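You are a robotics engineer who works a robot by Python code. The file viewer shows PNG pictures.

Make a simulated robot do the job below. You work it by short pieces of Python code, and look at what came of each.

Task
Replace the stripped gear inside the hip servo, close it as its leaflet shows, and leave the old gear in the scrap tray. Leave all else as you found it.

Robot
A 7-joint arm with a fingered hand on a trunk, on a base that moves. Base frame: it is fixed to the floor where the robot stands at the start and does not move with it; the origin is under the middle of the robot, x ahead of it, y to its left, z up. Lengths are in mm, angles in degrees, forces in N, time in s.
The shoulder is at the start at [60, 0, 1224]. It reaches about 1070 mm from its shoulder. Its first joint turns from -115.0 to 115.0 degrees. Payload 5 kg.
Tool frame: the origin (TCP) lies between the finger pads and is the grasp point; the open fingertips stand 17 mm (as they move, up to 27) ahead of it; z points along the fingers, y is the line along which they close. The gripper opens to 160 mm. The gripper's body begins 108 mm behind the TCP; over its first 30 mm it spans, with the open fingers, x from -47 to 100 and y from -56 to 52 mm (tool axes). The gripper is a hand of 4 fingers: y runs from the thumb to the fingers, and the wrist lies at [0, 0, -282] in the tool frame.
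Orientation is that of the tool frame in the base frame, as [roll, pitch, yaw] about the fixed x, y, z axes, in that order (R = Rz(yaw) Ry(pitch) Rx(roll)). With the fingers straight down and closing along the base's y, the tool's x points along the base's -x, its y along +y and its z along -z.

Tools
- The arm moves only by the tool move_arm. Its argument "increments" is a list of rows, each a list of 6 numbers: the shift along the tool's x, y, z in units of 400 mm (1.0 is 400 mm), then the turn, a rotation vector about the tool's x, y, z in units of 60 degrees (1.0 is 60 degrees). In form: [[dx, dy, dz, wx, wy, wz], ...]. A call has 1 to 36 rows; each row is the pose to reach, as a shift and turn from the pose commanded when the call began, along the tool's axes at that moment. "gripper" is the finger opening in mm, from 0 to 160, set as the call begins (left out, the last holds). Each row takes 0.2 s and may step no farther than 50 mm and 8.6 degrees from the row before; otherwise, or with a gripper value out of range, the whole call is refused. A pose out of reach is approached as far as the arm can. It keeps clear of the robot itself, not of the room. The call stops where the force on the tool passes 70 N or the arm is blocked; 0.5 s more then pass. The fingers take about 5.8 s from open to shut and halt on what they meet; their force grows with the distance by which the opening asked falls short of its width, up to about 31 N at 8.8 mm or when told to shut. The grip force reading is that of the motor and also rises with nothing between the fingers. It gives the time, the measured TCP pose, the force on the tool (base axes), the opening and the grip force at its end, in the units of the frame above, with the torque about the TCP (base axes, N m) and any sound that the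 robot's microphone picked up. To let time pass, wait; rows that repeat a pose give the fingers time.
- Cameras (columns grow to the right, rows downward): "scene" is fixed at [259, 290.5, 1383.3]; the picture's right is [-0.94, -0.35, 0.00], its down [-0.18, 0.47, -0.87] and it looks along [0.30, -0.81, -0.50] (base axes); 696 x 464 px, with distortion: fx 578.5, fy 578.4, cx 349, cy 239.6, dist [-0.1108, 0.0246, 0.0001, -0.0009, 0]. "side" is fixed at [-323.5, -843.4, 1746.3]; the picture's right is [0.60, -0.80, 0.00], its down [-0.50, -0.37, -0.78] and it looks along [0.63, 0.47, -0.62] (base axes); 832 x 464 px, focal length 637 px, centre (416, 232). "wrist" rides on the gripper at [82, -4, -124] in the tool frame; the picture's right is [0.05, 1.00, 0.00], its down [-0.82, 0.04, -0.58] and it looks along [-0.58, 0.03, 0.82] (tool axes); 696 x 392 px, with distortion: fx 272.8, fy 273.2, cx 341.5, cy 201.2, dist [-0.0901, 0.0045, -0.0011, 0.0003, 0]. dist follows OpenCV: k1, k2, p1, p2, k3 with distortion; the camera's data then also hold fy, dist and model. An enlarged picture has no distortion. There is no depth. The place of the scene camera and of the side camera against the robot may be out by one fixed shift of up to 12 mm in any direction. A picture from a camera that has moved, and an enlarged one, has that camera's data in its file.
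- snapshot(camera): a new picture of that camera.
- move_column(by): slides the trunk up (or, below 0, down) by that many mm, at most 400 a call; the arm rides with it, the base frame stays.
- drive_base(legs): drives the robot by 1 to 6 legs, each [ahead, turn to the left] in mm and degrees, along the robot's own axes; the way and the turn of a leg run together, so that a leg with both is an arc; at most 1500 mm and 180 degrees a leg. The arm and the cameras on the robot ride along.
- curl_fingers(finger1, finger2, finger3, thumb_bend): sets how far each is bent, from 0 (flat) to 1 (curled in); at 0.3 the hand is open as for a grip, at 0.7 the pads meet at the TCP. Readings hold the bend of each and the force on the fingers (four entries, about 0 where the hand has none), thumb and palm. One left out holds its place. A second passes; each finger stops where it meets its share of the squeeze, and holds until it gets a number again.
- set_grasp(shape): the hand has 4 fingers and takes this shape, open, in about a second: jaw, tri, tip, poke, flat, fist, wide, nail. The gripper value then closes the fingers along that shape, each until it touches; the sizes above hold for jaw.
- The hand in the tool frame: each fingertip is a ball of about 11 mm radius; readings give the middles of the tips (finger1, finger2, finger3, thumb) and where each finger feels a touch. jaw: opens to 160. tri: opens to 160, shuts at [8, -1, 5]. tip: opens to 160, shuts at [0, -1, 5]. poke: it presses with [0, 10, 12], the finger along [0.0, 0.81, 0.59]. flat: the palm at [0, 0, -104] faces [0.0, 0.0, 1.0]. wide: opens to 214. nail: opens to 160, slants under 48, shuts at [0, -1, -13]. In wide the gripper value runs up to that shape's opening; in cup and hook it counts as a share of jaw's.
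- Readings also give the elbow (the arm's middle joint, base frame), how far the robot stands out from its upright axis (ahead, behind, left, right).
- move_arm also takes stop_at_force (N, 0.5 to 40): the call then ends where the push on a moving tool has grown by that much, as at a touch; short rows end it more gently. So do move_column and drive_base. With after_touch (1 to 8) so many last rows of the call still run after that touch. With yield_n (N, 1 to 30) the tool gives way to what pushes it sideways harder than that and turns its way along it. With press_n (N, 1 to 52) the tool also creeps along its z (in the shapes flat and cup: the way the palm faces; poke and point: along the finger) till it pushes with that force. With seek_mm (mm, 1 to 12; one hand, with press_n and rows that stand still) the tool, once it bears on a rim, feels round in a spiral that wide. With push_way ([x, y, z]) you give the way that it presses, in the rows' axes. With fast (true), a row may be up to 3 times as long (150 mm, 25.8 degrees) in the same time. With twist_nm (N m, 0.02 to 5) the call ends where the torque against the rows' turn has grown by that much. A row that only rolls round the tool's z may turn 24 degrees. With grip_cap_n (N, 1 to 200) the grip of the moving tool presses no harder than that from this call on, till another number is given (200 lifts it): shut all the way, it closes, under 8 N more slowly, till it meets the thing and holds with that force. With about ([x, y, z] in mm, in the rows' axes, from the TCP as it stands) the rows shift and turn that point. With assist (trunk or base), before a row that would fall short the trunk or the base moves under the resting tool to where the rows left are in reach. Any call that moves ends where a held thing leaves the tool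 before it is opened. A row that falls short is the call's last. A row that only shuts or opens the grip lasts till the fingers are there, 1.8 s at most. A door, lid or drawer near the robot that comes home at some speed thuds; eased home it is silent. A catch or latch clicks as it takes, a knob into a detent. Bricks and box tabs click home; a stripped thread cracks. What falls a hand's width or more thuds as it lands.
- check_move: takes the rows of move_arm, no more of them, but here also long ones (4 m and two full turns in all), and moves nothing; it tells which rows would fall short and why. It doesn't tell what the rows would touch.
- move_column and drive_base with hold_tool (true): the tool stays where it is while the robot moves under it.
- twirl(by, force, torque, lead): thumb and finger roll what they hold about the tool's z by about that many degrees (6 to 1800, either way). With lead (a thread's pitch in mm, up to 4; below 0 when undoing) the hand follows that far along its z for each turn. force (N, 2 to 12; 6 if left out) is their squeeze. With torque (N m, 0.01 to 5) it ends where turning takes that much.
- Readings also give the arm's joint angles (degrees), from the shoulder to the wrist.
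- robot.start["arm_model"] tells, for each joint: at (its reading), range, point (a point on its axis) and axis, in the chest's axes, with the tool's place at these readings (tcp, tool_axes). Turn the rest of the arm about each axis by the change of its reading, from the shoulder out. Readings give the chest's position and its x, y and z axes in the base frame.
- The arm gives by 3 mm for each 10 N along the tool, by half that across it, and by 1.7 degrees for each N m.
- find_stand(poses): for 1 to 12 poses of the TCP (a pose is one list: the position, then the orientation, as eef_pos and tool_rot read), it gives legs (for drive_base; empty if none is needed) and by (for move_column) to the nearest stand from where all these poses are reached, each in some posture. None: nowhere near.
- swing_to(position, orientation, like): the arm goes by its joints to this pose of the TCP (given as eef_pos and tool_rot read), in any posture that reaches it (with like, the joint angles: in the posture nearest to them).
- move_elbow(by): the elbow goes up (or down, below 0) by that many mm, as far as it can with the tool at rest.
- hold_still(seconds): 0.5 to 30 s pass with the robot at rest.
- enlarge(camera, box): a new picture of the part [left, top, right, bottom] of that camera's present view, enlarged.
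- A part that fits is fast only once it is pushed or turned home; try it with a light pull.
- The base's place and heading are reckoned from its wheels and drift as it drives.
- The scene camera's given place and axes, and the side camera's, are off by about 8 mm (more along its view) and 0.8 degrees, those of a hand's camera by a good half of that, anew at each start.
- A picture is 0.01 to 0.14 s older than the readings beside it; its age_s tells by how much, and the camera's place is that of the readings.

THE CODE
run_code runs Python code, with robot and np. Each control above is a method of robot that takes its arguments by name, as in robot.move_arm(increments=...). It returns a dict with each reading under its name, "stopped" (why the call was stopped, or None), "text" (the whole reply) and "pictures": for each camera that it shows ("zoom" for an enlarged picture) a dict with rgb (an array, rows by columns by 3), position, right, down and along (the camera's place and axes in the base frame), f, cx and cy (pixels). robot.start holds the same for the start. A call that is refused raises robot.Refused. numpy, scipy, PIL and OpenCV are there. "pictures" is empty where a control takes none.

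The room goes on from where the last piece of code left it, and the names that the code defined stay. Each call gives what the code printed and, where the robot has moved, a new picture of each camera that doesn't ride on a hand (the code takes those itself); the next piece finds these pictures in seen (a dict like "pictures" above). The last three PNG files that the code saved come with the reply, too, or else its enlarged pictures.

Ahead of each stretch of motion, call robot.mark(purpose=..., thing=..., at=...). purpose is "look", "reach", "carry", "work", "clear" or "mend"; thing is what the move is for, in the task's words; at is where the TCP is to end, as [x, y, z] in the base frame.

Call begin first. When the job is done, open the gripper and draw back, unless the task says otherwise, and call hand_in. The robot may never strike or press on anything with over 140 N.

Request:
begin()

```text
The code runs in /workdir/runs/start0.
clock: 0.0
eef_pos: [207.8, -590.7, 1101.7]
tool_rot: [179.9, 0.0, -179.9]
wrist_force: [0.0, 0.5, -0.1]
ft_torque: [0.01, 0.01, -0.02]
grip_width: 159.9
finger_force: 0.0
shape: jaw
bend: [0.3, 0.3, 0.3, 0.3]
finger forces: [0.1, 0.0, 0.0, 0.1, 0.1, 0.0]
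fingertips: [[29.9, 90.5, 7.7], [0.4, 90.0, 6.4], [-29.7, 90.3, 6.7], [-0.1, -91.9, 3.6]]
joint angles: [47.2, 39.0, -42.9, 84.9, 5.3, 79.2, 152.8]
elbow: [221.5, -211.9, 1505.5]
trunk travel left (down, up): [-833.0, 157.0]
robot x, y, heading: [-0.2, 2.0, -0.3]
stands out: [302.0, 302.0, 345.0, 698.0]
chest position: [-0.2, 0.7, 1222.9]
chest axes: [[1.0, 0.0, 0.0], [0.0, 1.0, 0.0001], [0.0, -0.0001, 1.0]]
at 0 s; pictures: scene, side
```

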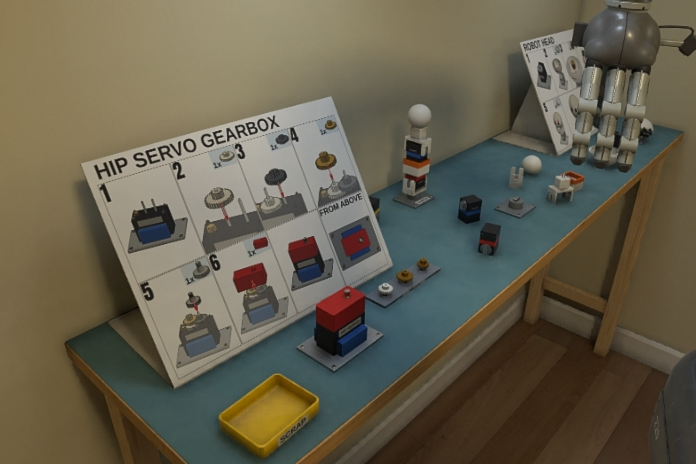

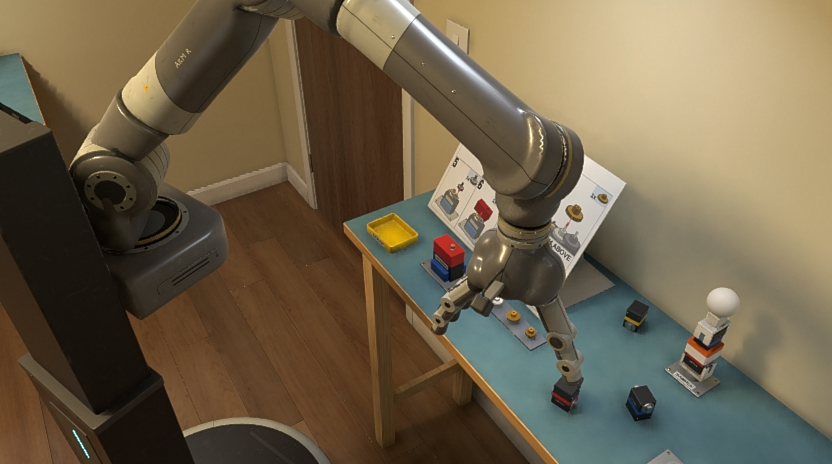

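```python
from PIL import Image
import json
print(robot.start.keys())
print(robot.start['arm_model'])
def save(p,name):
    Image.fromarray(p['rgb']).save(name)
def zoom(cam,box,name=None):
    r=robot.enlarge(camera=cam,box=box)
    p=r['pictures']['zoom']
    if name: save(p,name)
    return p
z1=zoom('scene',[80,90,400,400],'z1.png')
z2=zoom('scene',[280,240,450,380],'z2.png')
z3=zoom('side',[400,210,560,360],'z3.png')
for p in (z1,z2,z3): print({k:(v if k!='rgb' else v.shape) for k,v in p.items()})
```

```text
dict_keys(['stopped', 'text', 'clock', 'eef_pos', 'tool_rot', 'wrist_force', 'ft_torque', 'grip_width', 'finger_force', 'shape', 'bend', 'finger forces', 'fingertips', 'joint angles', 'elbow', 'trunk travel left (down, up)', 'robot x, y, heading', 'stands out', 'chest position', 'chest axes', 'pictures', 'arm_model'])
{'at': [47.23, 38.99, -42.91, 84.95, 5.28, 79.19, 152.83], 'range': [[-112.0, 112.0], [-18.0, 155.0], [-147.0, 147.0], [2.0, 147.0], [-164.0, 164.0], [-164.0, 164.0], [-172.0, 172.0]], 'point': [[60.0, 0.2, -99.9], [60.0, 0.2, 0.1], [109.6, -53.4, 90.3], [220.8, -213.3, 282.6], [228.5, -343.9, 265.7], [208.4, -589.1, 161.3], [208.4, -589.2, 91.3]], 'axis': [[0.0, -0.0001, -1.0], [0.7341, 0.679, -0.0001], [0.4272, -0.4618, 0.7773], [0.897, 0.1087, -0.4284], [-0.0753, -0.9175, -0.3904], [0.7705, -0.3956, -0.4998], [0.0003, -0.0004, -1.0]], 'slides': [False, False, False, False, False, False, False], 'tcp': [208.5, -589.2, -120.4], 'tool_axes': [[-1.0, 0.0001, -0.0002], [0.0001, 1.0, -0.0004], [0.0003, -0.0004, -1.0]]}
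{'position': array([ 259. ,  290.5, 1383.3]), 'right': array([-0.9366, -0.3504,  0.    ]), 'down': array([-0.1752,  0.4682, -0.8661]), 'along': array([ 0.3035, -0.8112, -0.4999]), 'f': 831.3, 'cx': 510.2, 'cy': 221.6, 'age_s': 0.121, 'rgb': (460, 696, 3)}
{'position': array([ 259. ,  290.5, 1383.3]), 'right': array([-0.9366, -0.3504,  0.    ]), 'down': array([-0.1752,  0.4682, -0.8661]), 'along': array([ 0.3035, -0.8112, -0.4999]), 'f': 1878.9, 'cx': 294.9, 'cy': -1.3, 'age_s': 0.121, 'rgb': (460, 696, 3)}
{'position': array([-323.5, -843.4, 1746.3]), 'right': array([ 0.5958, -0.8031,  0.    ]), 'down': array([-0.5016, -0.3722, -0.7809]), 'along': array([ 0.6272,  0.4653, -0.6246]), 'f': 1971.7, 'cx': 218.0, 'cy': 68.1, 'age_s': 0.123, 'rgb': (464, 832, 3)}
at 0 s; pictures: z1.png, z2.png, z3.png
```

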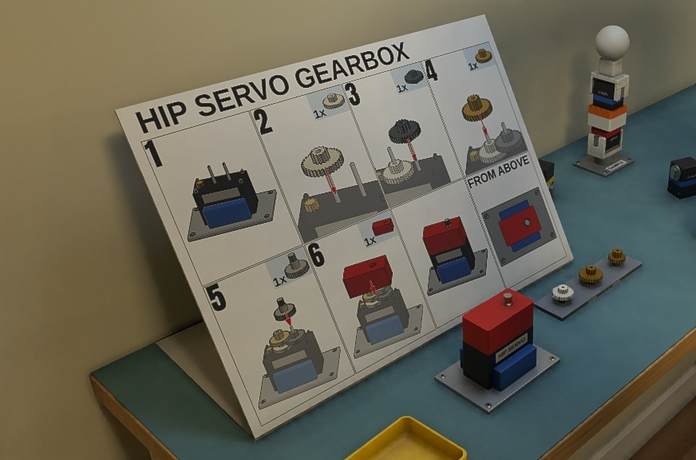

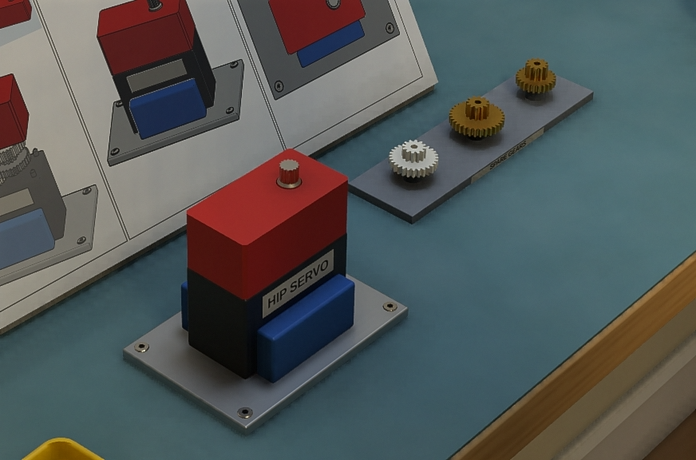

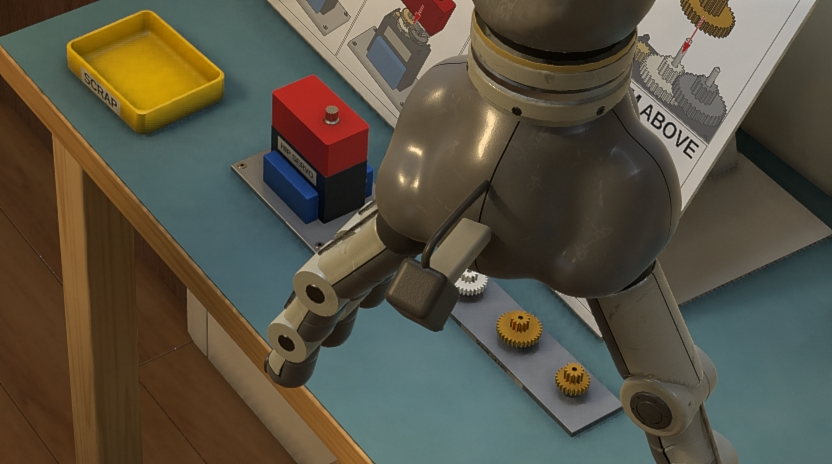

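```python
z1=zoom('scene',[90,150,265,265],'z1.png')
z2=zoom('scene',[225,110,375,225],'z2.png')
z3=zoom('scene',[130,240,310,380],'z3.png')
```

```text
at 0 s; pictures: z1.png, z2.png, z3.png
```

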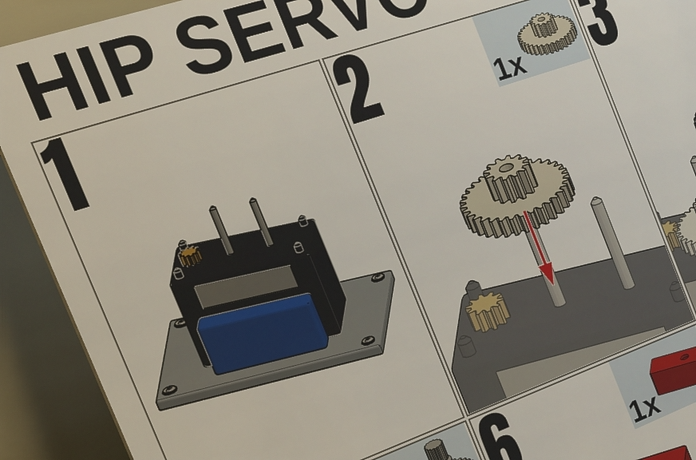

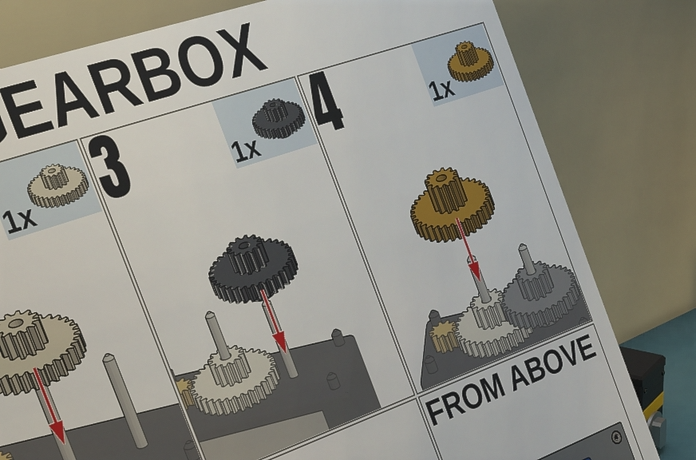

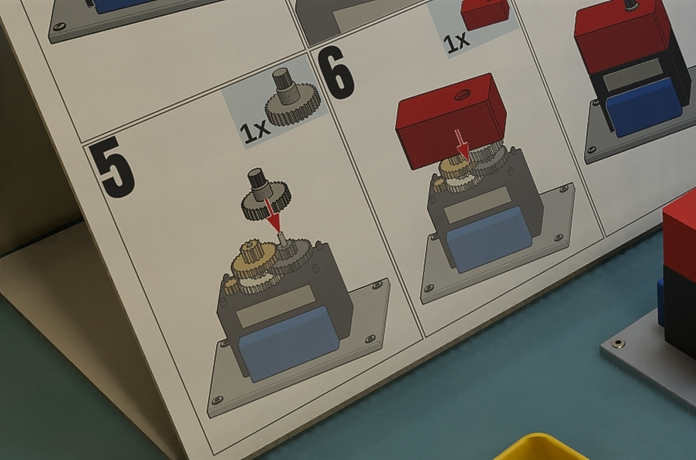

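```python
z1=zoom('scene',[275,195,395,295],'z1.png')
z2=zoom('scene',[355,245,455,311],'z2.png')
r=robot.snapshot(camera='wrist'); save(r['pictures']['wrist'],'z3.png')
print({k:(v if k!='rgb' else v.shape) for k,v in r['pictures']['wrist'].items()})
```

```text
{'position': array([ 126.3, -593.3, 1227.7]), 'right': array([-5.120e-02,  9.987e-01, -3.000e-04]), 'down': array([0.8155, 0.042 , 0.5772]), 'along': array([ 0.5765,  0.0293, -0.8166]), 'f': 272.8, 'cx': 341.5, 'cy': 201.2, 'fy': 273.2, 'dist': array([-0.0901,  0.0045, -0.0011,  0.0003,  0.    ]), 'model': 'radial', 'age_s': 0.031, 'rgb': (392, 696, 3)}
at 0 s; pictures: z1.png, z2.png, z3.png
```

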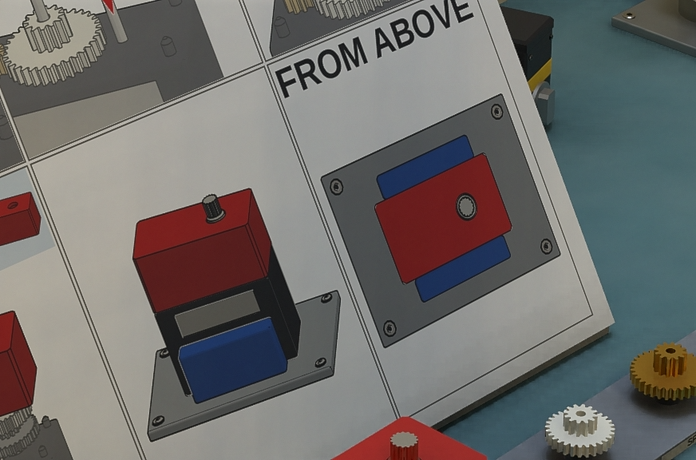

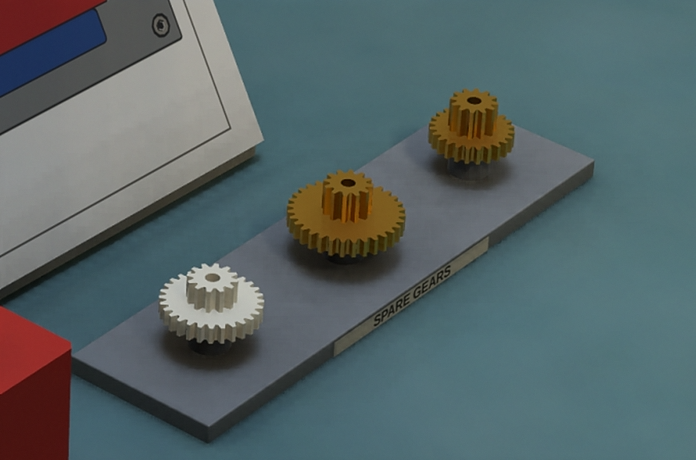

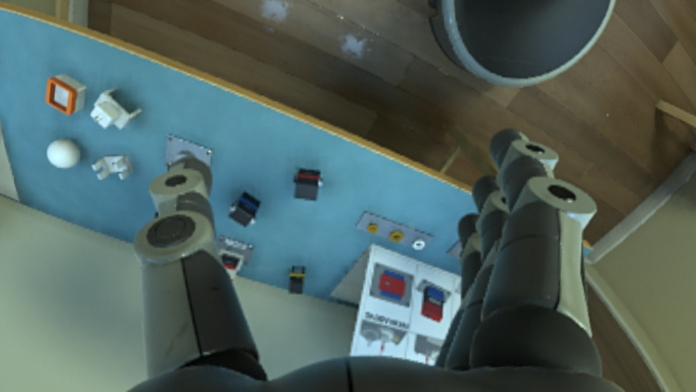

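```python
import cv2
from scipy.spatial.transform import Rotation as Rot
def ray(p,u,v):
    fy=p.get('fy',p['f'])
    if 'dist' in p and p['dist'] is not None:
        K=np.array([[p['f'],0,p['cx']],[0,fy,p['cy']],[0,0,1.]])
        x,y=cv2.undistortPoints(np.array([[[u,v]]],float),K,np.array(p['dist'],float))[0,0]
    else:
        x,y=(u-p['cx'])/p['f'],(v-p['cy'])/fy
    d=np.array(p['along'])+x*np.array(p['right'])+y*np.array(p['down'])
    return np.array(p['position'],float),d/np.linalg.norm(d)
def proj(p,X):
    X=np.atleast_2d(np.array(X,float))-p['position']
    c=np.stack([X@p['right'],X@p['down'],X@p['along']],1)
    fy=p.get('fy',p['f'])
    if 'dist' in p and p['dist'] is not None:
        K=np.array([[p['f'],0,p['cx']],[0,fy,p['cy']],[0,0,1.]])
        return cv2.projectPoints(c,np.zeros(3),np.zeros(3),K,np.array(p['dist'],float))[0][:,0]
    return np.stack([p['cx']+p['f']*c[:,0]/c[:,2],p['cy']+fy*c[:,1]/c[:,2]],1)
def tri(*obs):
    A=np.zeros((3,3));b=np.zeros(3);rs=[]
    for p,u,v in obs:
        o,d=ray(p,u,v);M=np.eye(3)-np.outer(d,d);A+=M;b+=M@o;rs.append((o,M))
    X=np.linalg.solve(A,b)
    return X,[float(np.linalg.norm(M@(X-o))) for o,M in rs]
def onz(p,u,v,z):
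    o,d=ray(p,u,v);return o+d*(z-o[2])/d[2]
np.set_printoptions(precision=2,suppress=True)
sA=zoom('scene',[283,281,399,377],'z1.png')
sB=zoom('side',[405,222,495,299],'z2.png')
sC=zoom('side',[470,280,570,357],'z3.png')
for p in (sA,sB,sC): print(p['f'],p['cx'],p['cy'])
```

```text
2740.7 385.9 -196.1
3841.0 211.1 60.3
3841.0 -210.7 -289.2
at 0 s; pictures: z1.png, z2.png, z3.png
```

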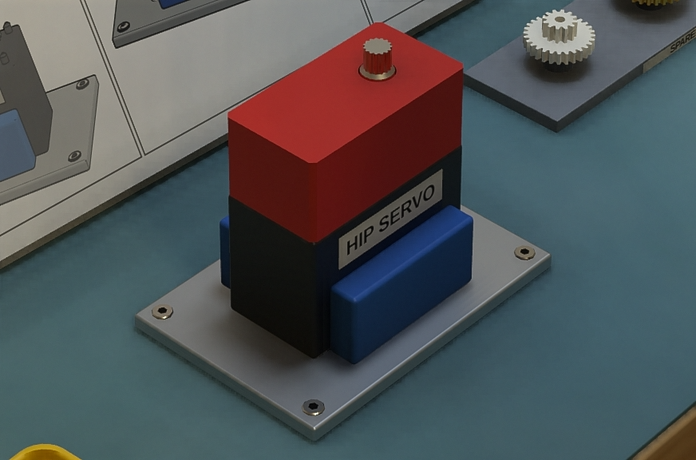

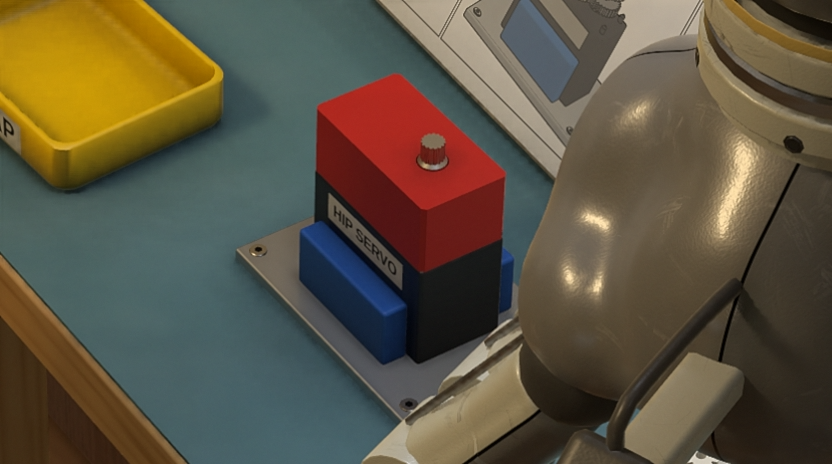

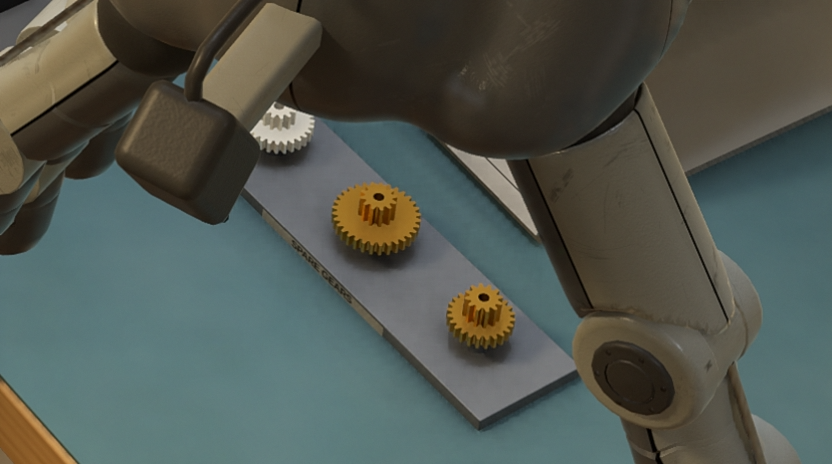

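```python
sG=z2
pairs={'c_near':((314,165),(316,107)),'c_right':((464,65),(425,211)),'c_far':((379,21),(505,175)),'c_left':((228,112),(397,72)),
'shaft':((377,46),(433,141)),'c_near_bot':((315,243),(316,171)),'c_right_bot':((462,146),(422,274)),'screw_near':((313,407),(258,249)),'screw_right':((524,253),(408,404)),
'plate_near':((313,430),(236,249))}
P={}
for k,(a,b) in pairs.items():
    P[k],e=tri((sA,*a),(sB,*b));print(k,P[k],e)
for k,(a,b) in {'g2':((348,182),(379,197)),'g3':((474,100),(484,297)),'g1':((213,277),(279,105)),'strip':((594,160),(479,421)),'strip2':((470,104),(580,368))}.items():
    P[k],e=tri((sG,*a),(sC,*b));print(k,P[k],e)
for a,b in [('c_near','c_right'),('c_left','c_far'),('c_near','c_left'),('c_right','c_far'),('screw_near','screw_right'),('g1','g3')]:
    d=P[b]-P[a];print(a,b,np.linalg.norm(d),np.degrees(np.arctan2(d[1],d[0])))
```

```text
c_near [ 496.28 -273.79  920.92] [7.143242177390301, 7.143242177390287]
c_right [ 473.17 -333.44  921.13] [7.483933595985933, 7.483933595985832]
c_far [ 503.76 -344.96  921.66] [7.146749373691594, 7.14674937369166]
c_left [ 527.19 -286.13  922.24] [6.744974592127578, 6.744974592127674]
shaft [ 495.57 -321.46  930.04] [7.195036450167949, 7.195036450167839]
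c_near_bot [ 496.5  -274.17  892.9 ] [7.043412913538346, 7.043412913538335]
c_right_bot [ 473.5  -332.69  892.55] [7.997341806078194, 7.997341806078259]
screw_near [ 490.06 -254.14  851.18] [7.486589916805757, 7.486589916806126]
screw_right [ 455.78 -340.34  851.28] [8.197520118090296, 8.197520118090253]
plate_near [ 487.08 -246.87  849.64] [7.34511639895973, 7.345116398959618]
g2 [ 457.58 -486.85  870.89] [8.92135284674687, 8.921352846746878]
g3 [ 439.14 -533.54  870.93] [9.4203429088831, 9.42034290888315]
g1 [ 476.06 -439.87  869.23] [8.647637741585001, 8.647637741584992]
strip [ 411.49 -549.07  850.48] [9.695553385003448, 9.695553385003386]
strip2 [ 447.17 -564.06  851.  ] [10.357748359901233, 10.357748359901132]
c_near c_right 63.97463115542725 -111.18210895896398
c_left c_far 63.328340559485014 -111.71650581229473
c_near c_left 33.31048494628198 -21.76004374080863
c_right c_far 32.69766861210244 -20.62889560901452
screw_near screw_right 92.76716252009703 -111.68891067740772
g1 g3 100.6931648614928 -111.5129802402507
at 0 s; pictures: none, as the robot has not moved
```

```python
R0=robot.start
w0a=zoom('wrist',[340,195,456,260],'z1.png')
h0s=zoom('scene',[550,100,666,177],'z2.png')
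h0d=zoom('side',[420,270,600,400],'z3.png')
w0=r['pictures']['wrist']
print(r.keys()); print(r['text'])
for p in (w0a,h0s,h0d): print({k:(v if k!='rgb' else v.shape) for k,v in p.items()})
```

```text
dict_keys(['stopped', 'text', 'taken', 'pictures'])
taken
{'position': array([ 126.3, -593.3, 1227.7]), 'right': array([-0.05,  1.  , -0.  ]), 'down': array([0.82, 0.04, 0.58]), 'along': array([ 0.58,  0.03, -0.82]), 'f': 1604.5, 'cx': 8.6, 'cy': 36.2, 'age_s': 0.031, 'rgb': (390, 696, 3)}
{'position': array([ 259. ,  290.5, 1383.3]), 'right': array([-0.94, -0.35,  0.  ]), 'down': array([-0.18,  0.47, -0.87]), 'along': array([ 0.3 , -0.81, -0.5 ]), 'f': 3183.5, 'cx': -1123.6, 'cy': 805.2, 'age_s': 0.121, 'rgb': (460, 696, 3)}
{'position': array([-323.5, -843.4, 1746.3]), 'right': array([ 0.6, -0.8,  0. ]), 'down': array([-0.5 , -0.37, -0.78]), 'along': array([ 0.63,  0.47, -0.62]), 'f': 2275.1, 'cx': 80.5, 'cy': -135.6, 'age_s': 0.123, 'rgb': (464, 832, 3)}
at 0 s; pictures: z1.png, z2.png, z3.png
```

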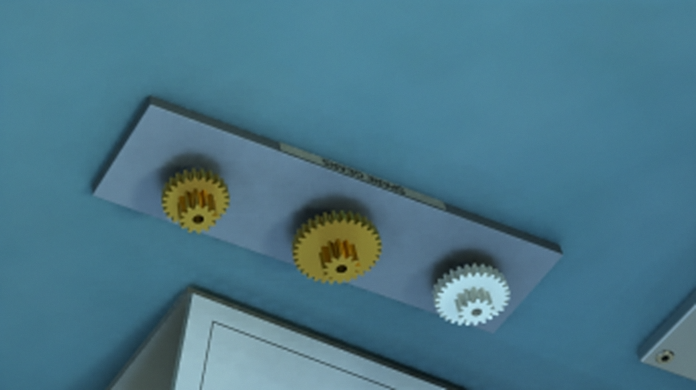

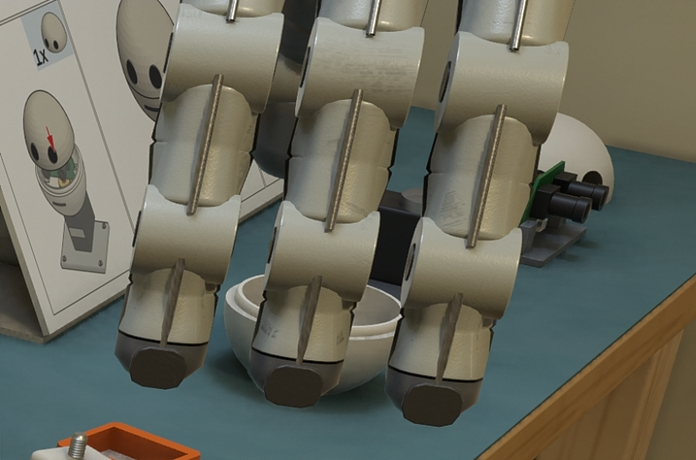

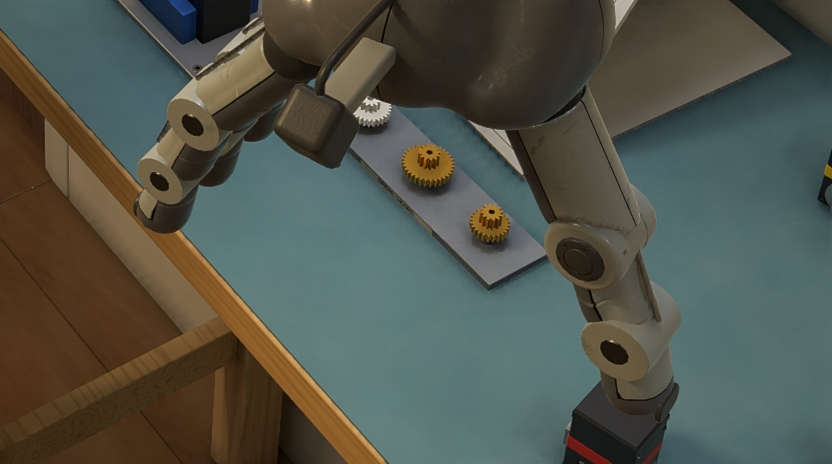

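```python
for k,(a,b,c) in {'g2':((348,182),(379,197),(342,268.5)),'g3':((474,100),(484,297),(198,219)),'g1':((213,277),(279,105),(476.5,312))}.items():
    print(k,tri((sG,*a),(w0a,*c)),tri((sC,*b),(w0a,*c)),onz(w0a,*c,871))
S0=R0['pictures']['scene'];D0=R0['pictures']['side']
print('leaflet top right',tri((S0,331,96),(D0,626,183)))
print('leaflet bottom left',onz(S0,175,388,847),onz(D0,428,206,847))
print('leaflet bottom right',onz(S0,393,266,847))
print('tray',[onz(S0,*q,866) for q in [(219,417),(277,373),(320,398),(263,447)]],[onz(D0,*q,866) for q in [(367,223),(392,213),(418,234),(392,246)]])
print('table',onz(S0,66,343,846),onz(S0,300,463,846),onz(S0,683,130,846),onz(D0,344,224,846),onz(D0,556,463,846))
def Rm(r): return Rot.from_euler('xyz',r['tool_rot'],degrees=True).as_matrix()
def tips(r): return np.array(r['eef_pos'])+np.array(r['fingertips'])@Rm(r).T
print(tips(R0)); print(proj(h0s,tips(R0)),proj(h0d,tips(R0)))
```

```text
g2 (array([ 451.12, -476.1 ,  874.25]), [3.70464806867928, 3.7046480686790915]) (array([ 626.97, -415.48,  693.89]), [2.0095340389319896, 2.0095340389320375]) [ 459.08 -475.11  871.  ]
g3 (array([ 432.71, -521.43,  874.76]), [4.1558841677979235, 4.15588416779799]) (array([ 527.04, -502.17,  779.78]), [3.7695631698006284, 3.7695631698004664]) [ 441.43 -521.11  871.  ]
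g1 (array([ 469.74, -430.9 ,  871.77]), [3.454602609817522, 3.454602609817559]) (array([ 743.17, -308.55,  594.9 ]), [3.9538298089851387, 3.9538298089849793]) [ 475.18 -430.35  871.  ]
leaflet top right (array([ 624.29, -590.03, 1117.2 ]), [7.016148580634895, 7.016148580635097])
leaflet bottom left [ 661.03 -139.45  847.  ] [ 676.13 -137.36  847.  ]
leaflet bottom right [ 481.86 -521.19  847.  ]
tray [array([ 569.89, -102.94,  866.  ]), array([ 539.49, -195.36,  866.  ]), array([ 470.65, -174.38,  866.  ]), array([500.68, -82.21, 866.  ])] [array([520.8 , -79.71, 866.  ]), array([ 583.73, -101.72,  866.  ]), array([ 557.43, -195.35,  866.  ]), array([ 490.95, -174.88,  866.  ])]
table [ 864.34 -156.59  846.  ] [460.58 -91.33 846.  ] [ -111.37 -1532.75   846.  ] [505.62 -22.34 846.  ] [ 248.14 -690.62  846.  ]
[[ 177.74 -500.24 1094.16]
 [ 207.24 -500.69 1095.46]
 [ 237.34 -500.34 1095.16]
 [ 208.06 -682.59 1097.94]]
[[353.23 363.79]
 [223.02 341.87]
 [ 91.75 327.41]
 [226.41 112.18]] [[139.99 200.25]
 [184.24 154.12]
 [225.8  110.9 ]
 [605.25 367.5 ]]
at 0 s; pictures: none, as the robot has not moved
```

```python
def Rdown(yaw_y):
    a=np.radians(yaw_y); y=np.array([np.cos(a),np.sin(a),0]); z=np.array([0,0,-1.]); return np.stack([np.cross(y,z),y,z],1)
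class S: pass
st=S(); st.r=R0; st.p=np.array(R0['eef_pos'],float); st.R=Rm(R0); LOG=[]
def show(r):
    for k in ['stopped','clock','eef_pos','tool_rot','wrist_force','ft_torque','grip_width','finger_force','finger forces','fingertips']:
        if k in r: print(k,r[k],end='; ')
    print()
    for k in r:
        if k not in R0: print('  ',k,r[k])
def rows_for(path):
    out=[]
    for p,R in path:
        out.append(list(st.R.T@(p-st.p)/400)+list(np.degrees(Rot.from_matrix(st.R.T@R).as_rotvec())/60))
    return [[float(x) for x in q] for q in out]
def plan(wps,R=None,step=30,astep=6,blend=0,nmin=2,ease=True):
    R=st.R if R is None else R
    pts=[st.p]+[np.array(w,float) for w in wps]
    dense=[pts[0]]
    for i in range(1,len(pts)):
        if i<len(pts)-1 and blend>0:
            a,b,c=pts[i-1],pts[i],pts[i+1]
            ra=min(blend,np.linalg.norm(b-a)*.5);rc=min(blend,np.linalg.norm(c-b)*.5)
            p0=b+(a-b)/np.linalg.norm(a-b)*ra;p2=b+(c-b)/np.linalg.norm(c-b)*rc
            for t in np.linspace(0,1,12): dense.append((1-t)**2*p0+2*t*(1-t)*b+t*t*p2)
        else: dense.append(pts[i])
    dense=np.array(dense);s=np.r_[0,np.cumsum(np.linalg.norm(np.diff(dense,axis=0),axis=1))]
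    rv=Rot.from_matrix(st.R.T@R).as_rotvec();ang=np.degrees(np.linalg.norm(rv))
    k=1.35 if ease else 1
    n=int(min(36,max(nmin,np.ceil(k*s[-1]/step),np.ceil(k*ang/astep))))
    path=[]
    for i in range(1,n+1):
        t=i/n
        if ease: t=0.3*t+0.7*(3*t*t-2*t**3)
        p=np.array([np.interp(t*s[-1],s,dense[:,j]) for j in range(3)]) if s[-1]>0 else dense[-1]
        path.append((p,st.R@Rot.from_rotvec(rv*t).as_matrix()))
    return path
def run(path,quiet=False,**kw):
    r=robot.move_arm(increments=rows_for(path),**kw)
    st.r=r;LOG.append(r)
    if r['stopped'] or 'press_n' in kw or 'yield_n' in kw:
        st.p=np.array(r['eef_pos'],float); st.R=path[-1][1] if 'yield_n' not in kw else Rm(r)
    else: st.p,st.R=path[-1]
    if not quiet: show(r); print('cmd',st.p)
    return r
def go(*wps,R=None,step=30,blend=0,nmin=2,ease=True,**kw):
    return run(plan(wps,R,step=step,blend=blend,nmin=nmin,ease=ease),**kw)
RW=Rdown(158.5)
path=plan([[500,-305,1010]],RW,step=40)
print(robot.check_move(increments=rows_for(path))['text'])
robot.mark(purpose='reach',thing='hip servo cover',at=[500,-305,915])
r=robot.set_grasp(shape='tip');show(r)
r=run(path,gripper=62)
print(r['text']); print(r['pictures'].keys())
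w1=robot.snapshot(camera='wrist')['pictures']['wrist'];save(w1,'z1.png');r1=r
```

```text
every row is in reach
fingertips at the last pose, as now bent (base frame): [[407.0, -299.0, 1004.0], [418.0, -271.0, 1004.0], [429.0, -243.0, 1004.0], [587.0, -338.0, 1007.0]]
stopped None; clock 0.9; eef_pos [207.8, -590.7, 1101.8]; tool_rot [179.9, 0.0, -179.9]; wrist_force [0.1, 0.6, -0.4]; ft_torque [-0.02, -0.02, -0.01]; grip_width 159.9; finger_force 0.2; finger forces [0.1, 0.1, 0.0, 0.0, 0.1, 0.1]; fingertips [[29.8, 121.4, -11.8], [0.4, 90.0, 6.4], [-29.7, 120.8, -11.8], [-0.6, -92.6, 4.3]]; 
stopped None; clock 4.5; eef_pos [503.5, -305.0, 1011.2]; tool_rot [179.8, -0.1, -111.7]; wrist_force [0.1, 0.1, -0.1]; ft_torque [0.0, 0.02, -0.02]; grip_width 62.8; finger_force 0.1; finger forces [0.1, 0.1, 0.0, 0.0, 0.0, 0.0]; fingertips [[29.9, 123.1, -13.0], [0.1, 40.6, 5.6], [-29.6, 123.3, -13.1], [-0.1, -43.9, 4.2]]; 
   joints allow a turn about the tool's z of [130.0, -350.0]
cmd [ 500. -305. 1010.]
clock: 4.5
eef_pos: [503.5, -305.0, 1011.2]
tool_rot: [179.8, -0.1, -111.7]
wrist_force: [0.1, 0.1, -0.1]
ft_torque: [0.0, 0.02, -0.02]
grip_width: 62.8
finger_force: 0.1
shape: tip
bend: [0.02, 0.55, 0.02, 0.54]
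finger forces: [0.1, 0.1, 0.0, 0.0, 0.0, 0.0]
fingertips: [[29.9, 123.1, -13.0], [0.1, 40.6, 5.6], [-29.6, 123.3, -13.1], [-0.1, -43.9, 4.2]]
joint angles: [14.9, 32.3, -24.6, 104.2, 2.7, 55.2, 139.0]
elbow: [285.7, -75.5, 1531.0]
joints allow a turn about the tool's z of: [130.0, -350.0]
trunk travel left (down, up): [-833.0, 157.0]
robot x, y, heading: [-0.2, 2.0, -0.3]
stands out: [592.0, 302.0, 345.0, 409.0]
chest position: [0.8, -0.5, 1224.0]
chest axes: [[1.0, 0.0, -0.0002], [0.0, 1.0, 0.0001], [0.0002, -0.0001, 1.0]]
dict_keys([])
at 4 s; pictures: scene, side, z1.png
```

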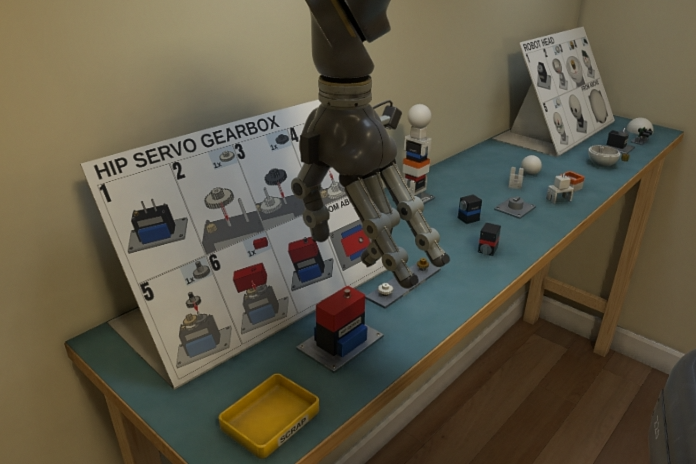

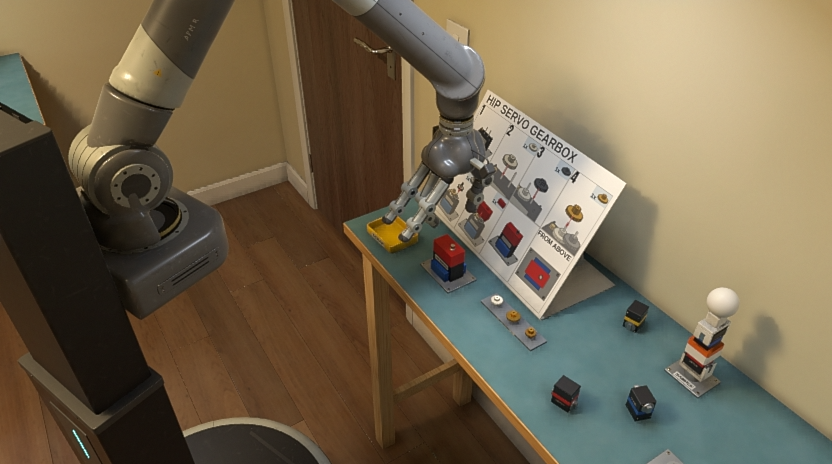

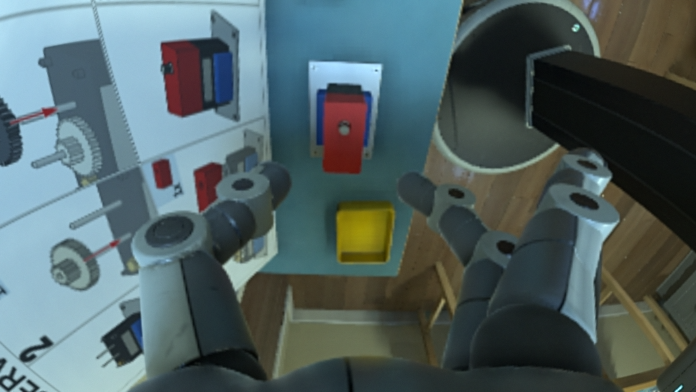

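```python
w1a=zoom('wrist',[240,55,450,180],'z1.png')
w1b=zoom('wrist',[240,150,470,280],'z2.png')
d1=zoom('side',[410,225,560,355],'z3.png')
for p in (w1a,w1b,d1): print({k:(v if k!='rgb' else v.shape) for k,v in p.items()})
print(repr(w1a['right'].tolist()),w1a['down'].tolist(),w1a['along'].tolist())
```

```text
{'position': array([ 476.1, -381.3, 1135.9]), 'right': array([-0.95,  0.32,  0.  ]), 'down': array([0.27, 0.77, 0.58]), 'along': array([ 0.18,  0.55, -0.82]), 'f': 812.3, 'cx': 336.9, 'cy': 452.5, 'age_s': 0.02, 'rgb': (390, 696, 3)}
{'position': array([ 476.1, -381.3, 1135.9]), 'right': array([-0.95,  0.32,  0.  ]), 'down': array([0.27, 0.77, 0.58]), 'along': array([ 0.18,  0.55, -0.82]), 'f': 797.3, 'cx': 306.2, 'cy': 152.6, 'age_s': 0.02, 'rgb': (390, 696, 3)}
{'position': array([-323.5, -843.4, 1746.3]), 'right': array([ 0.6, -0.8,  0. ]), 'down': array([-0.5 , -0.37, -0.78]), 'along': array([ 0.63,  0.47, -0.62]), 'f': 2275.1, 'cx': 169.7, 'cy': 25.0, 'age_s': 0.078, 'rgb': (464, 832, 3)}
[-0.9466, 0.3224, 0.0033] [0.2655, 0.7737, 0.5753] [0.1829, 0.5454, -0.818]
at 4 s; pictures: z1.png, z2.png, z3.png
```

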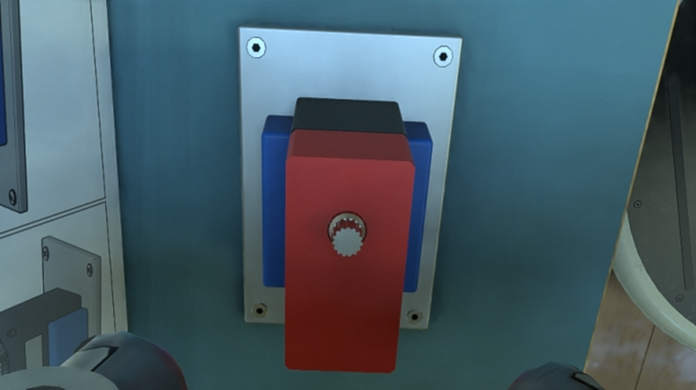

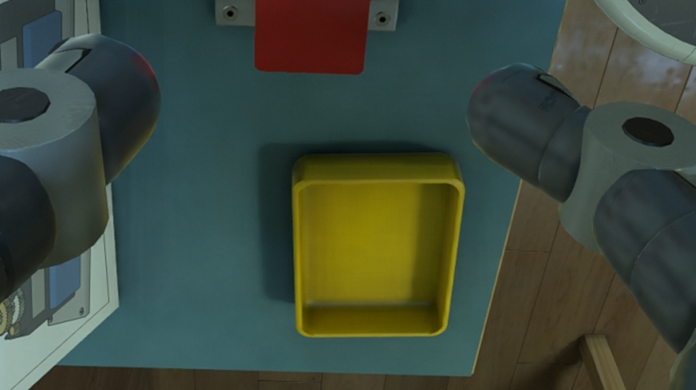

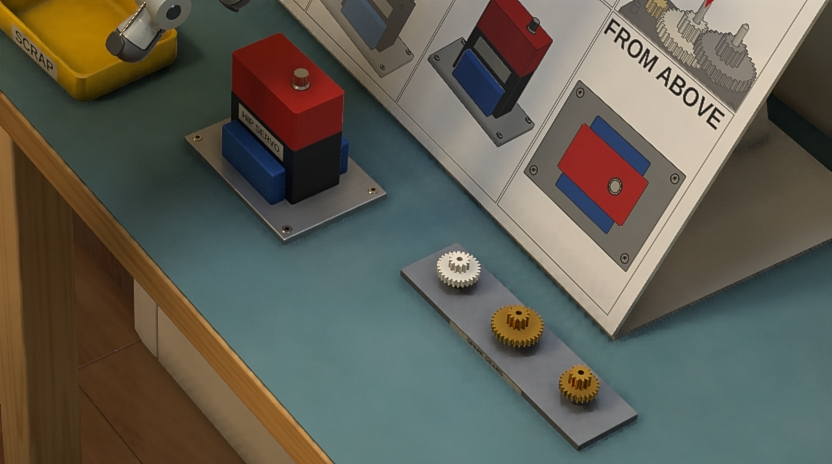

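```python
def sphere_outline(p,C,rad,n=60):
    d=C-p['position'];L=np.linalg.norm(d);d/=L
    a=np.cross(d,[0.3,0.2,1]);a/=np.linalg.norm(a);b=np.cross(d,a)
    t=np.linspace(0,2*np.pi,n,endpoint=False)
    rr=rad*np.sqrt(1-(rad/L)**2);c=C-d*rad*rad/L
    return c+rr*(np.outer(np.cos(t),a)+np.outer(np.sin(t),b))
def circ(C,rad,n=60):
    t=np.linspace(0,2*np.pi,n,endpoint=False)
    return np.array(C,float)+rad*np.stack([np.cos(t),np.sin(t),0*t],1)
def overlay(p,sets,name,scale=1.5,gamma=0.7,crop=None,grid=False):
    im=(255*(p['rgb']/255.)**gamma).astype(np.uint8)
    x0,y0=0,0
    if crop: x0,y0,x1,y1=crop; im=im[y0:y1,x0:x1]
    im=np.ascontiguousarray(cv2.resize(im,None,fx=scale,fy=scale,interpolation=cv2.INTER_CUBIC))
    cols=[(255,0,0),(0,255,0),(255,0,255),(255,255,0),(0,255,255),(255,128,0)]
    for i,X in enumerate(sets):
        X=np.atleast_2d(X)
        for u,v in (proj(p,X) if X.shape[1]==3 else X):
            if abs(u)<5000 and abs(v)<5000:
                cv2.circle(im,(int(round(((u-x0+.5)*scale-.5)*16)),int(round(((v-y0+.5)*scale-.5)*16))),16,cols[i%6],-1,cv2.LINE_AA,4)
    if grid:
        for u in range((x0//grid+1)*grid,x0+int(im.shape[1]/scale),grid):
            x=int((u-x0+.5)*scale);cv2.line(im,(x,0),(x,8),(255,255,255));cv2.putText(im,str(u),(x-12,20),0,.38,(255,255,255))
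        for v in range((y0//grid+1)*grid,y0+int(im.shape[0]/scale),grid):
            y=int((v-y0+.5)*scale);cv2.line(im,(0,y),(8,y),(255,255,255));cv2.putText(im,str(v),(10,y+4),0,.38,(255,255,255))
    if name: Image.fromarray(im).save(name)
    return im
w1c=zoom('wrist',[235,130,465,240])
h1s=zoom('scene',[290,175,460,295])
h1d=zoom('side',[370,150,520,250])
for p,n in ((w1c,'z1.png'),(h1s,'z2.png'),(h1d,'z3.png')):
    overlay(p,[sphere_outline(p,c,11) for c in tips(r1)],n,grid=50)
```

```text
at 4 s; pictures: z1.png, z2.png, z3.png
```

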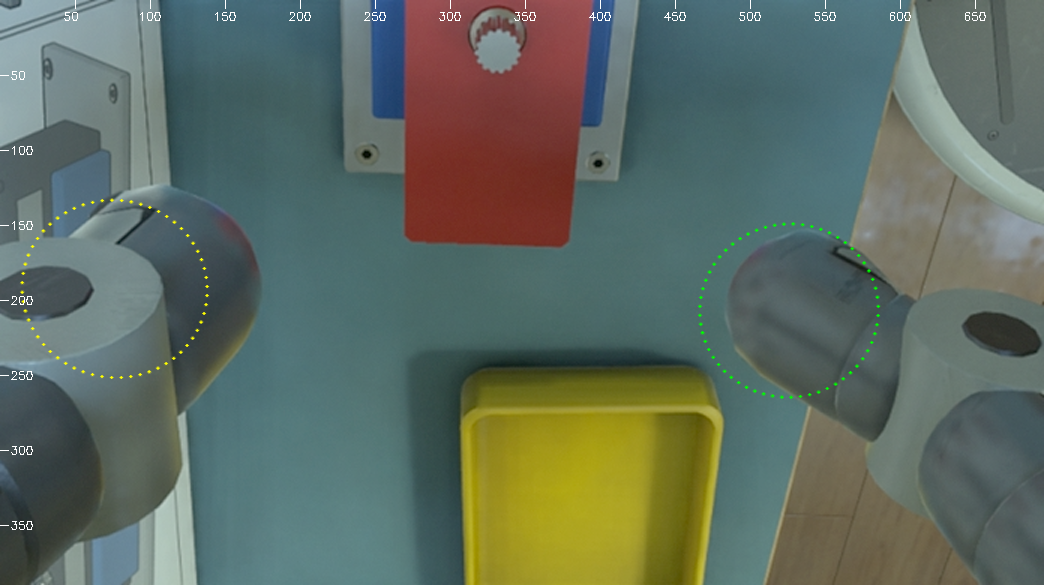

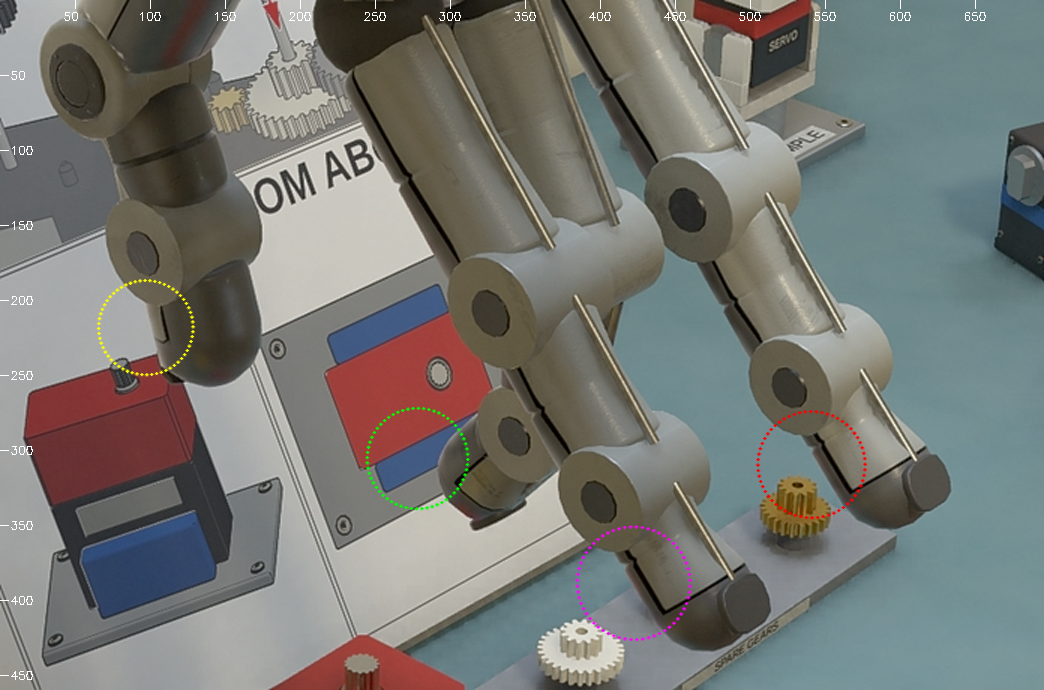

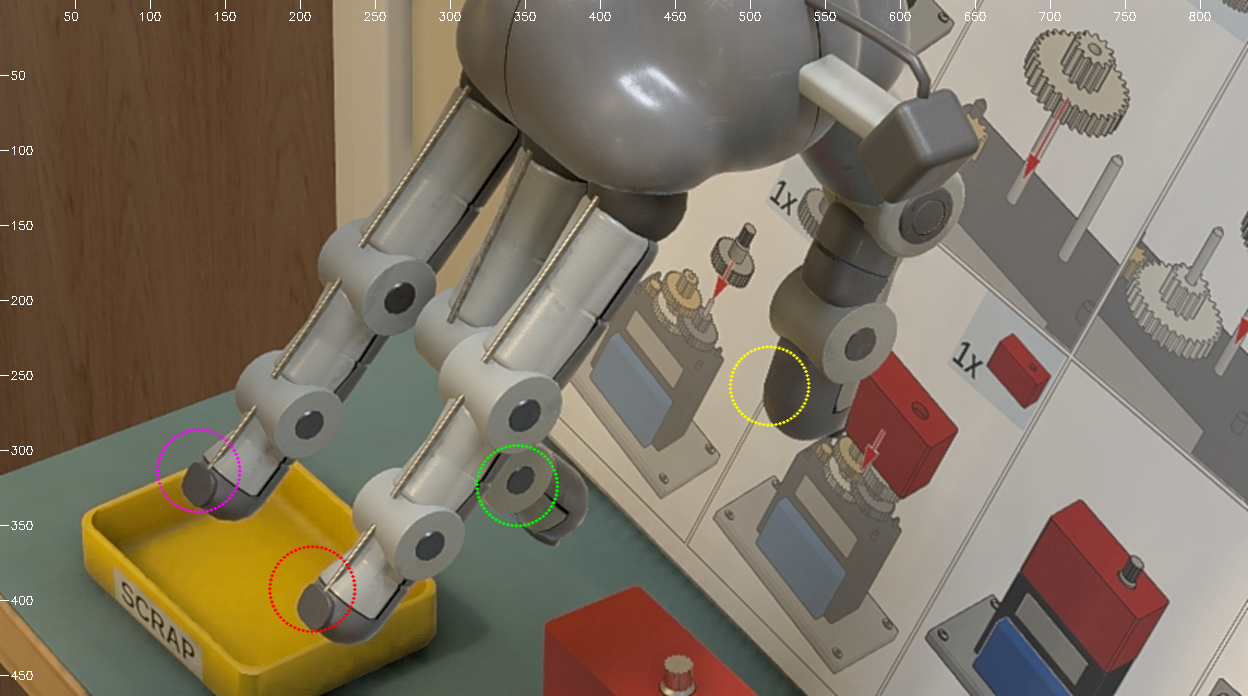

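```python
from scipy.optimize import least_squares
def tag(p,cam,r=None):
    p['cam']=cam
    if r is not None: p['tp']=np.array(r['eef_pos'],float);p['tR']=Rm(r)
    return p
w1d=zoom('wrist',[430,130,630,270]); w1e=zoom('wrist',[120,150,310,270])
for p in (sA,sG,S0,h0s): tag(p,'scene',R0)
for p in (sB,sC,D0,h0d): tag(p,'side',R0)
for p in (w0,w0a): tag(p,'wrist',R0)
tag(h1s,'scene',r1);tag(h1d,'side',r1);tag(d1,'side',r1)
for p in (w1,w1a,w1b,w1c,w1d,w1e): tag(p,'wrist',r1)
for p in (w0,w1):
    print(p['tR'].T@(p['position']-p['tp']), (p['tR'].T@np.stack([p['right'],p['down'],p['along']],1)).T.round(4).tolist())
overlay(w1d,[],'z1.png',scale=1,grid=50);overlay(w1e,[],'z2.png',scale=1,grid=50)
s1=tag(zoom('scene',[440,160,600,266]),'scene',r1);d1b=tag(zoom('side',[530,280,760,430]),'side',r1)
Image.fromarray(np.vstack([np.pad(s1['rgb'],((0,40),(0,136),(0,0))),d1b['rgb']])).save('z3.png')
```

```text
[  81.5    -2.24 -126.  ] [[0.0495, 0.9988, 0.002], [-0.8156, 0.0416, -0.5771], [-0.5766, 0.0269, 0.8166]]
[  81.24   -2.32 -124.57] [[0.0505, 0.9987, 0.0003], [-0.816, 0.0414, -0.5766], [-0.5758, 0.0289, 0.8171]]
at 4 s; pictures: z1.png, z2.png, z3.png
```

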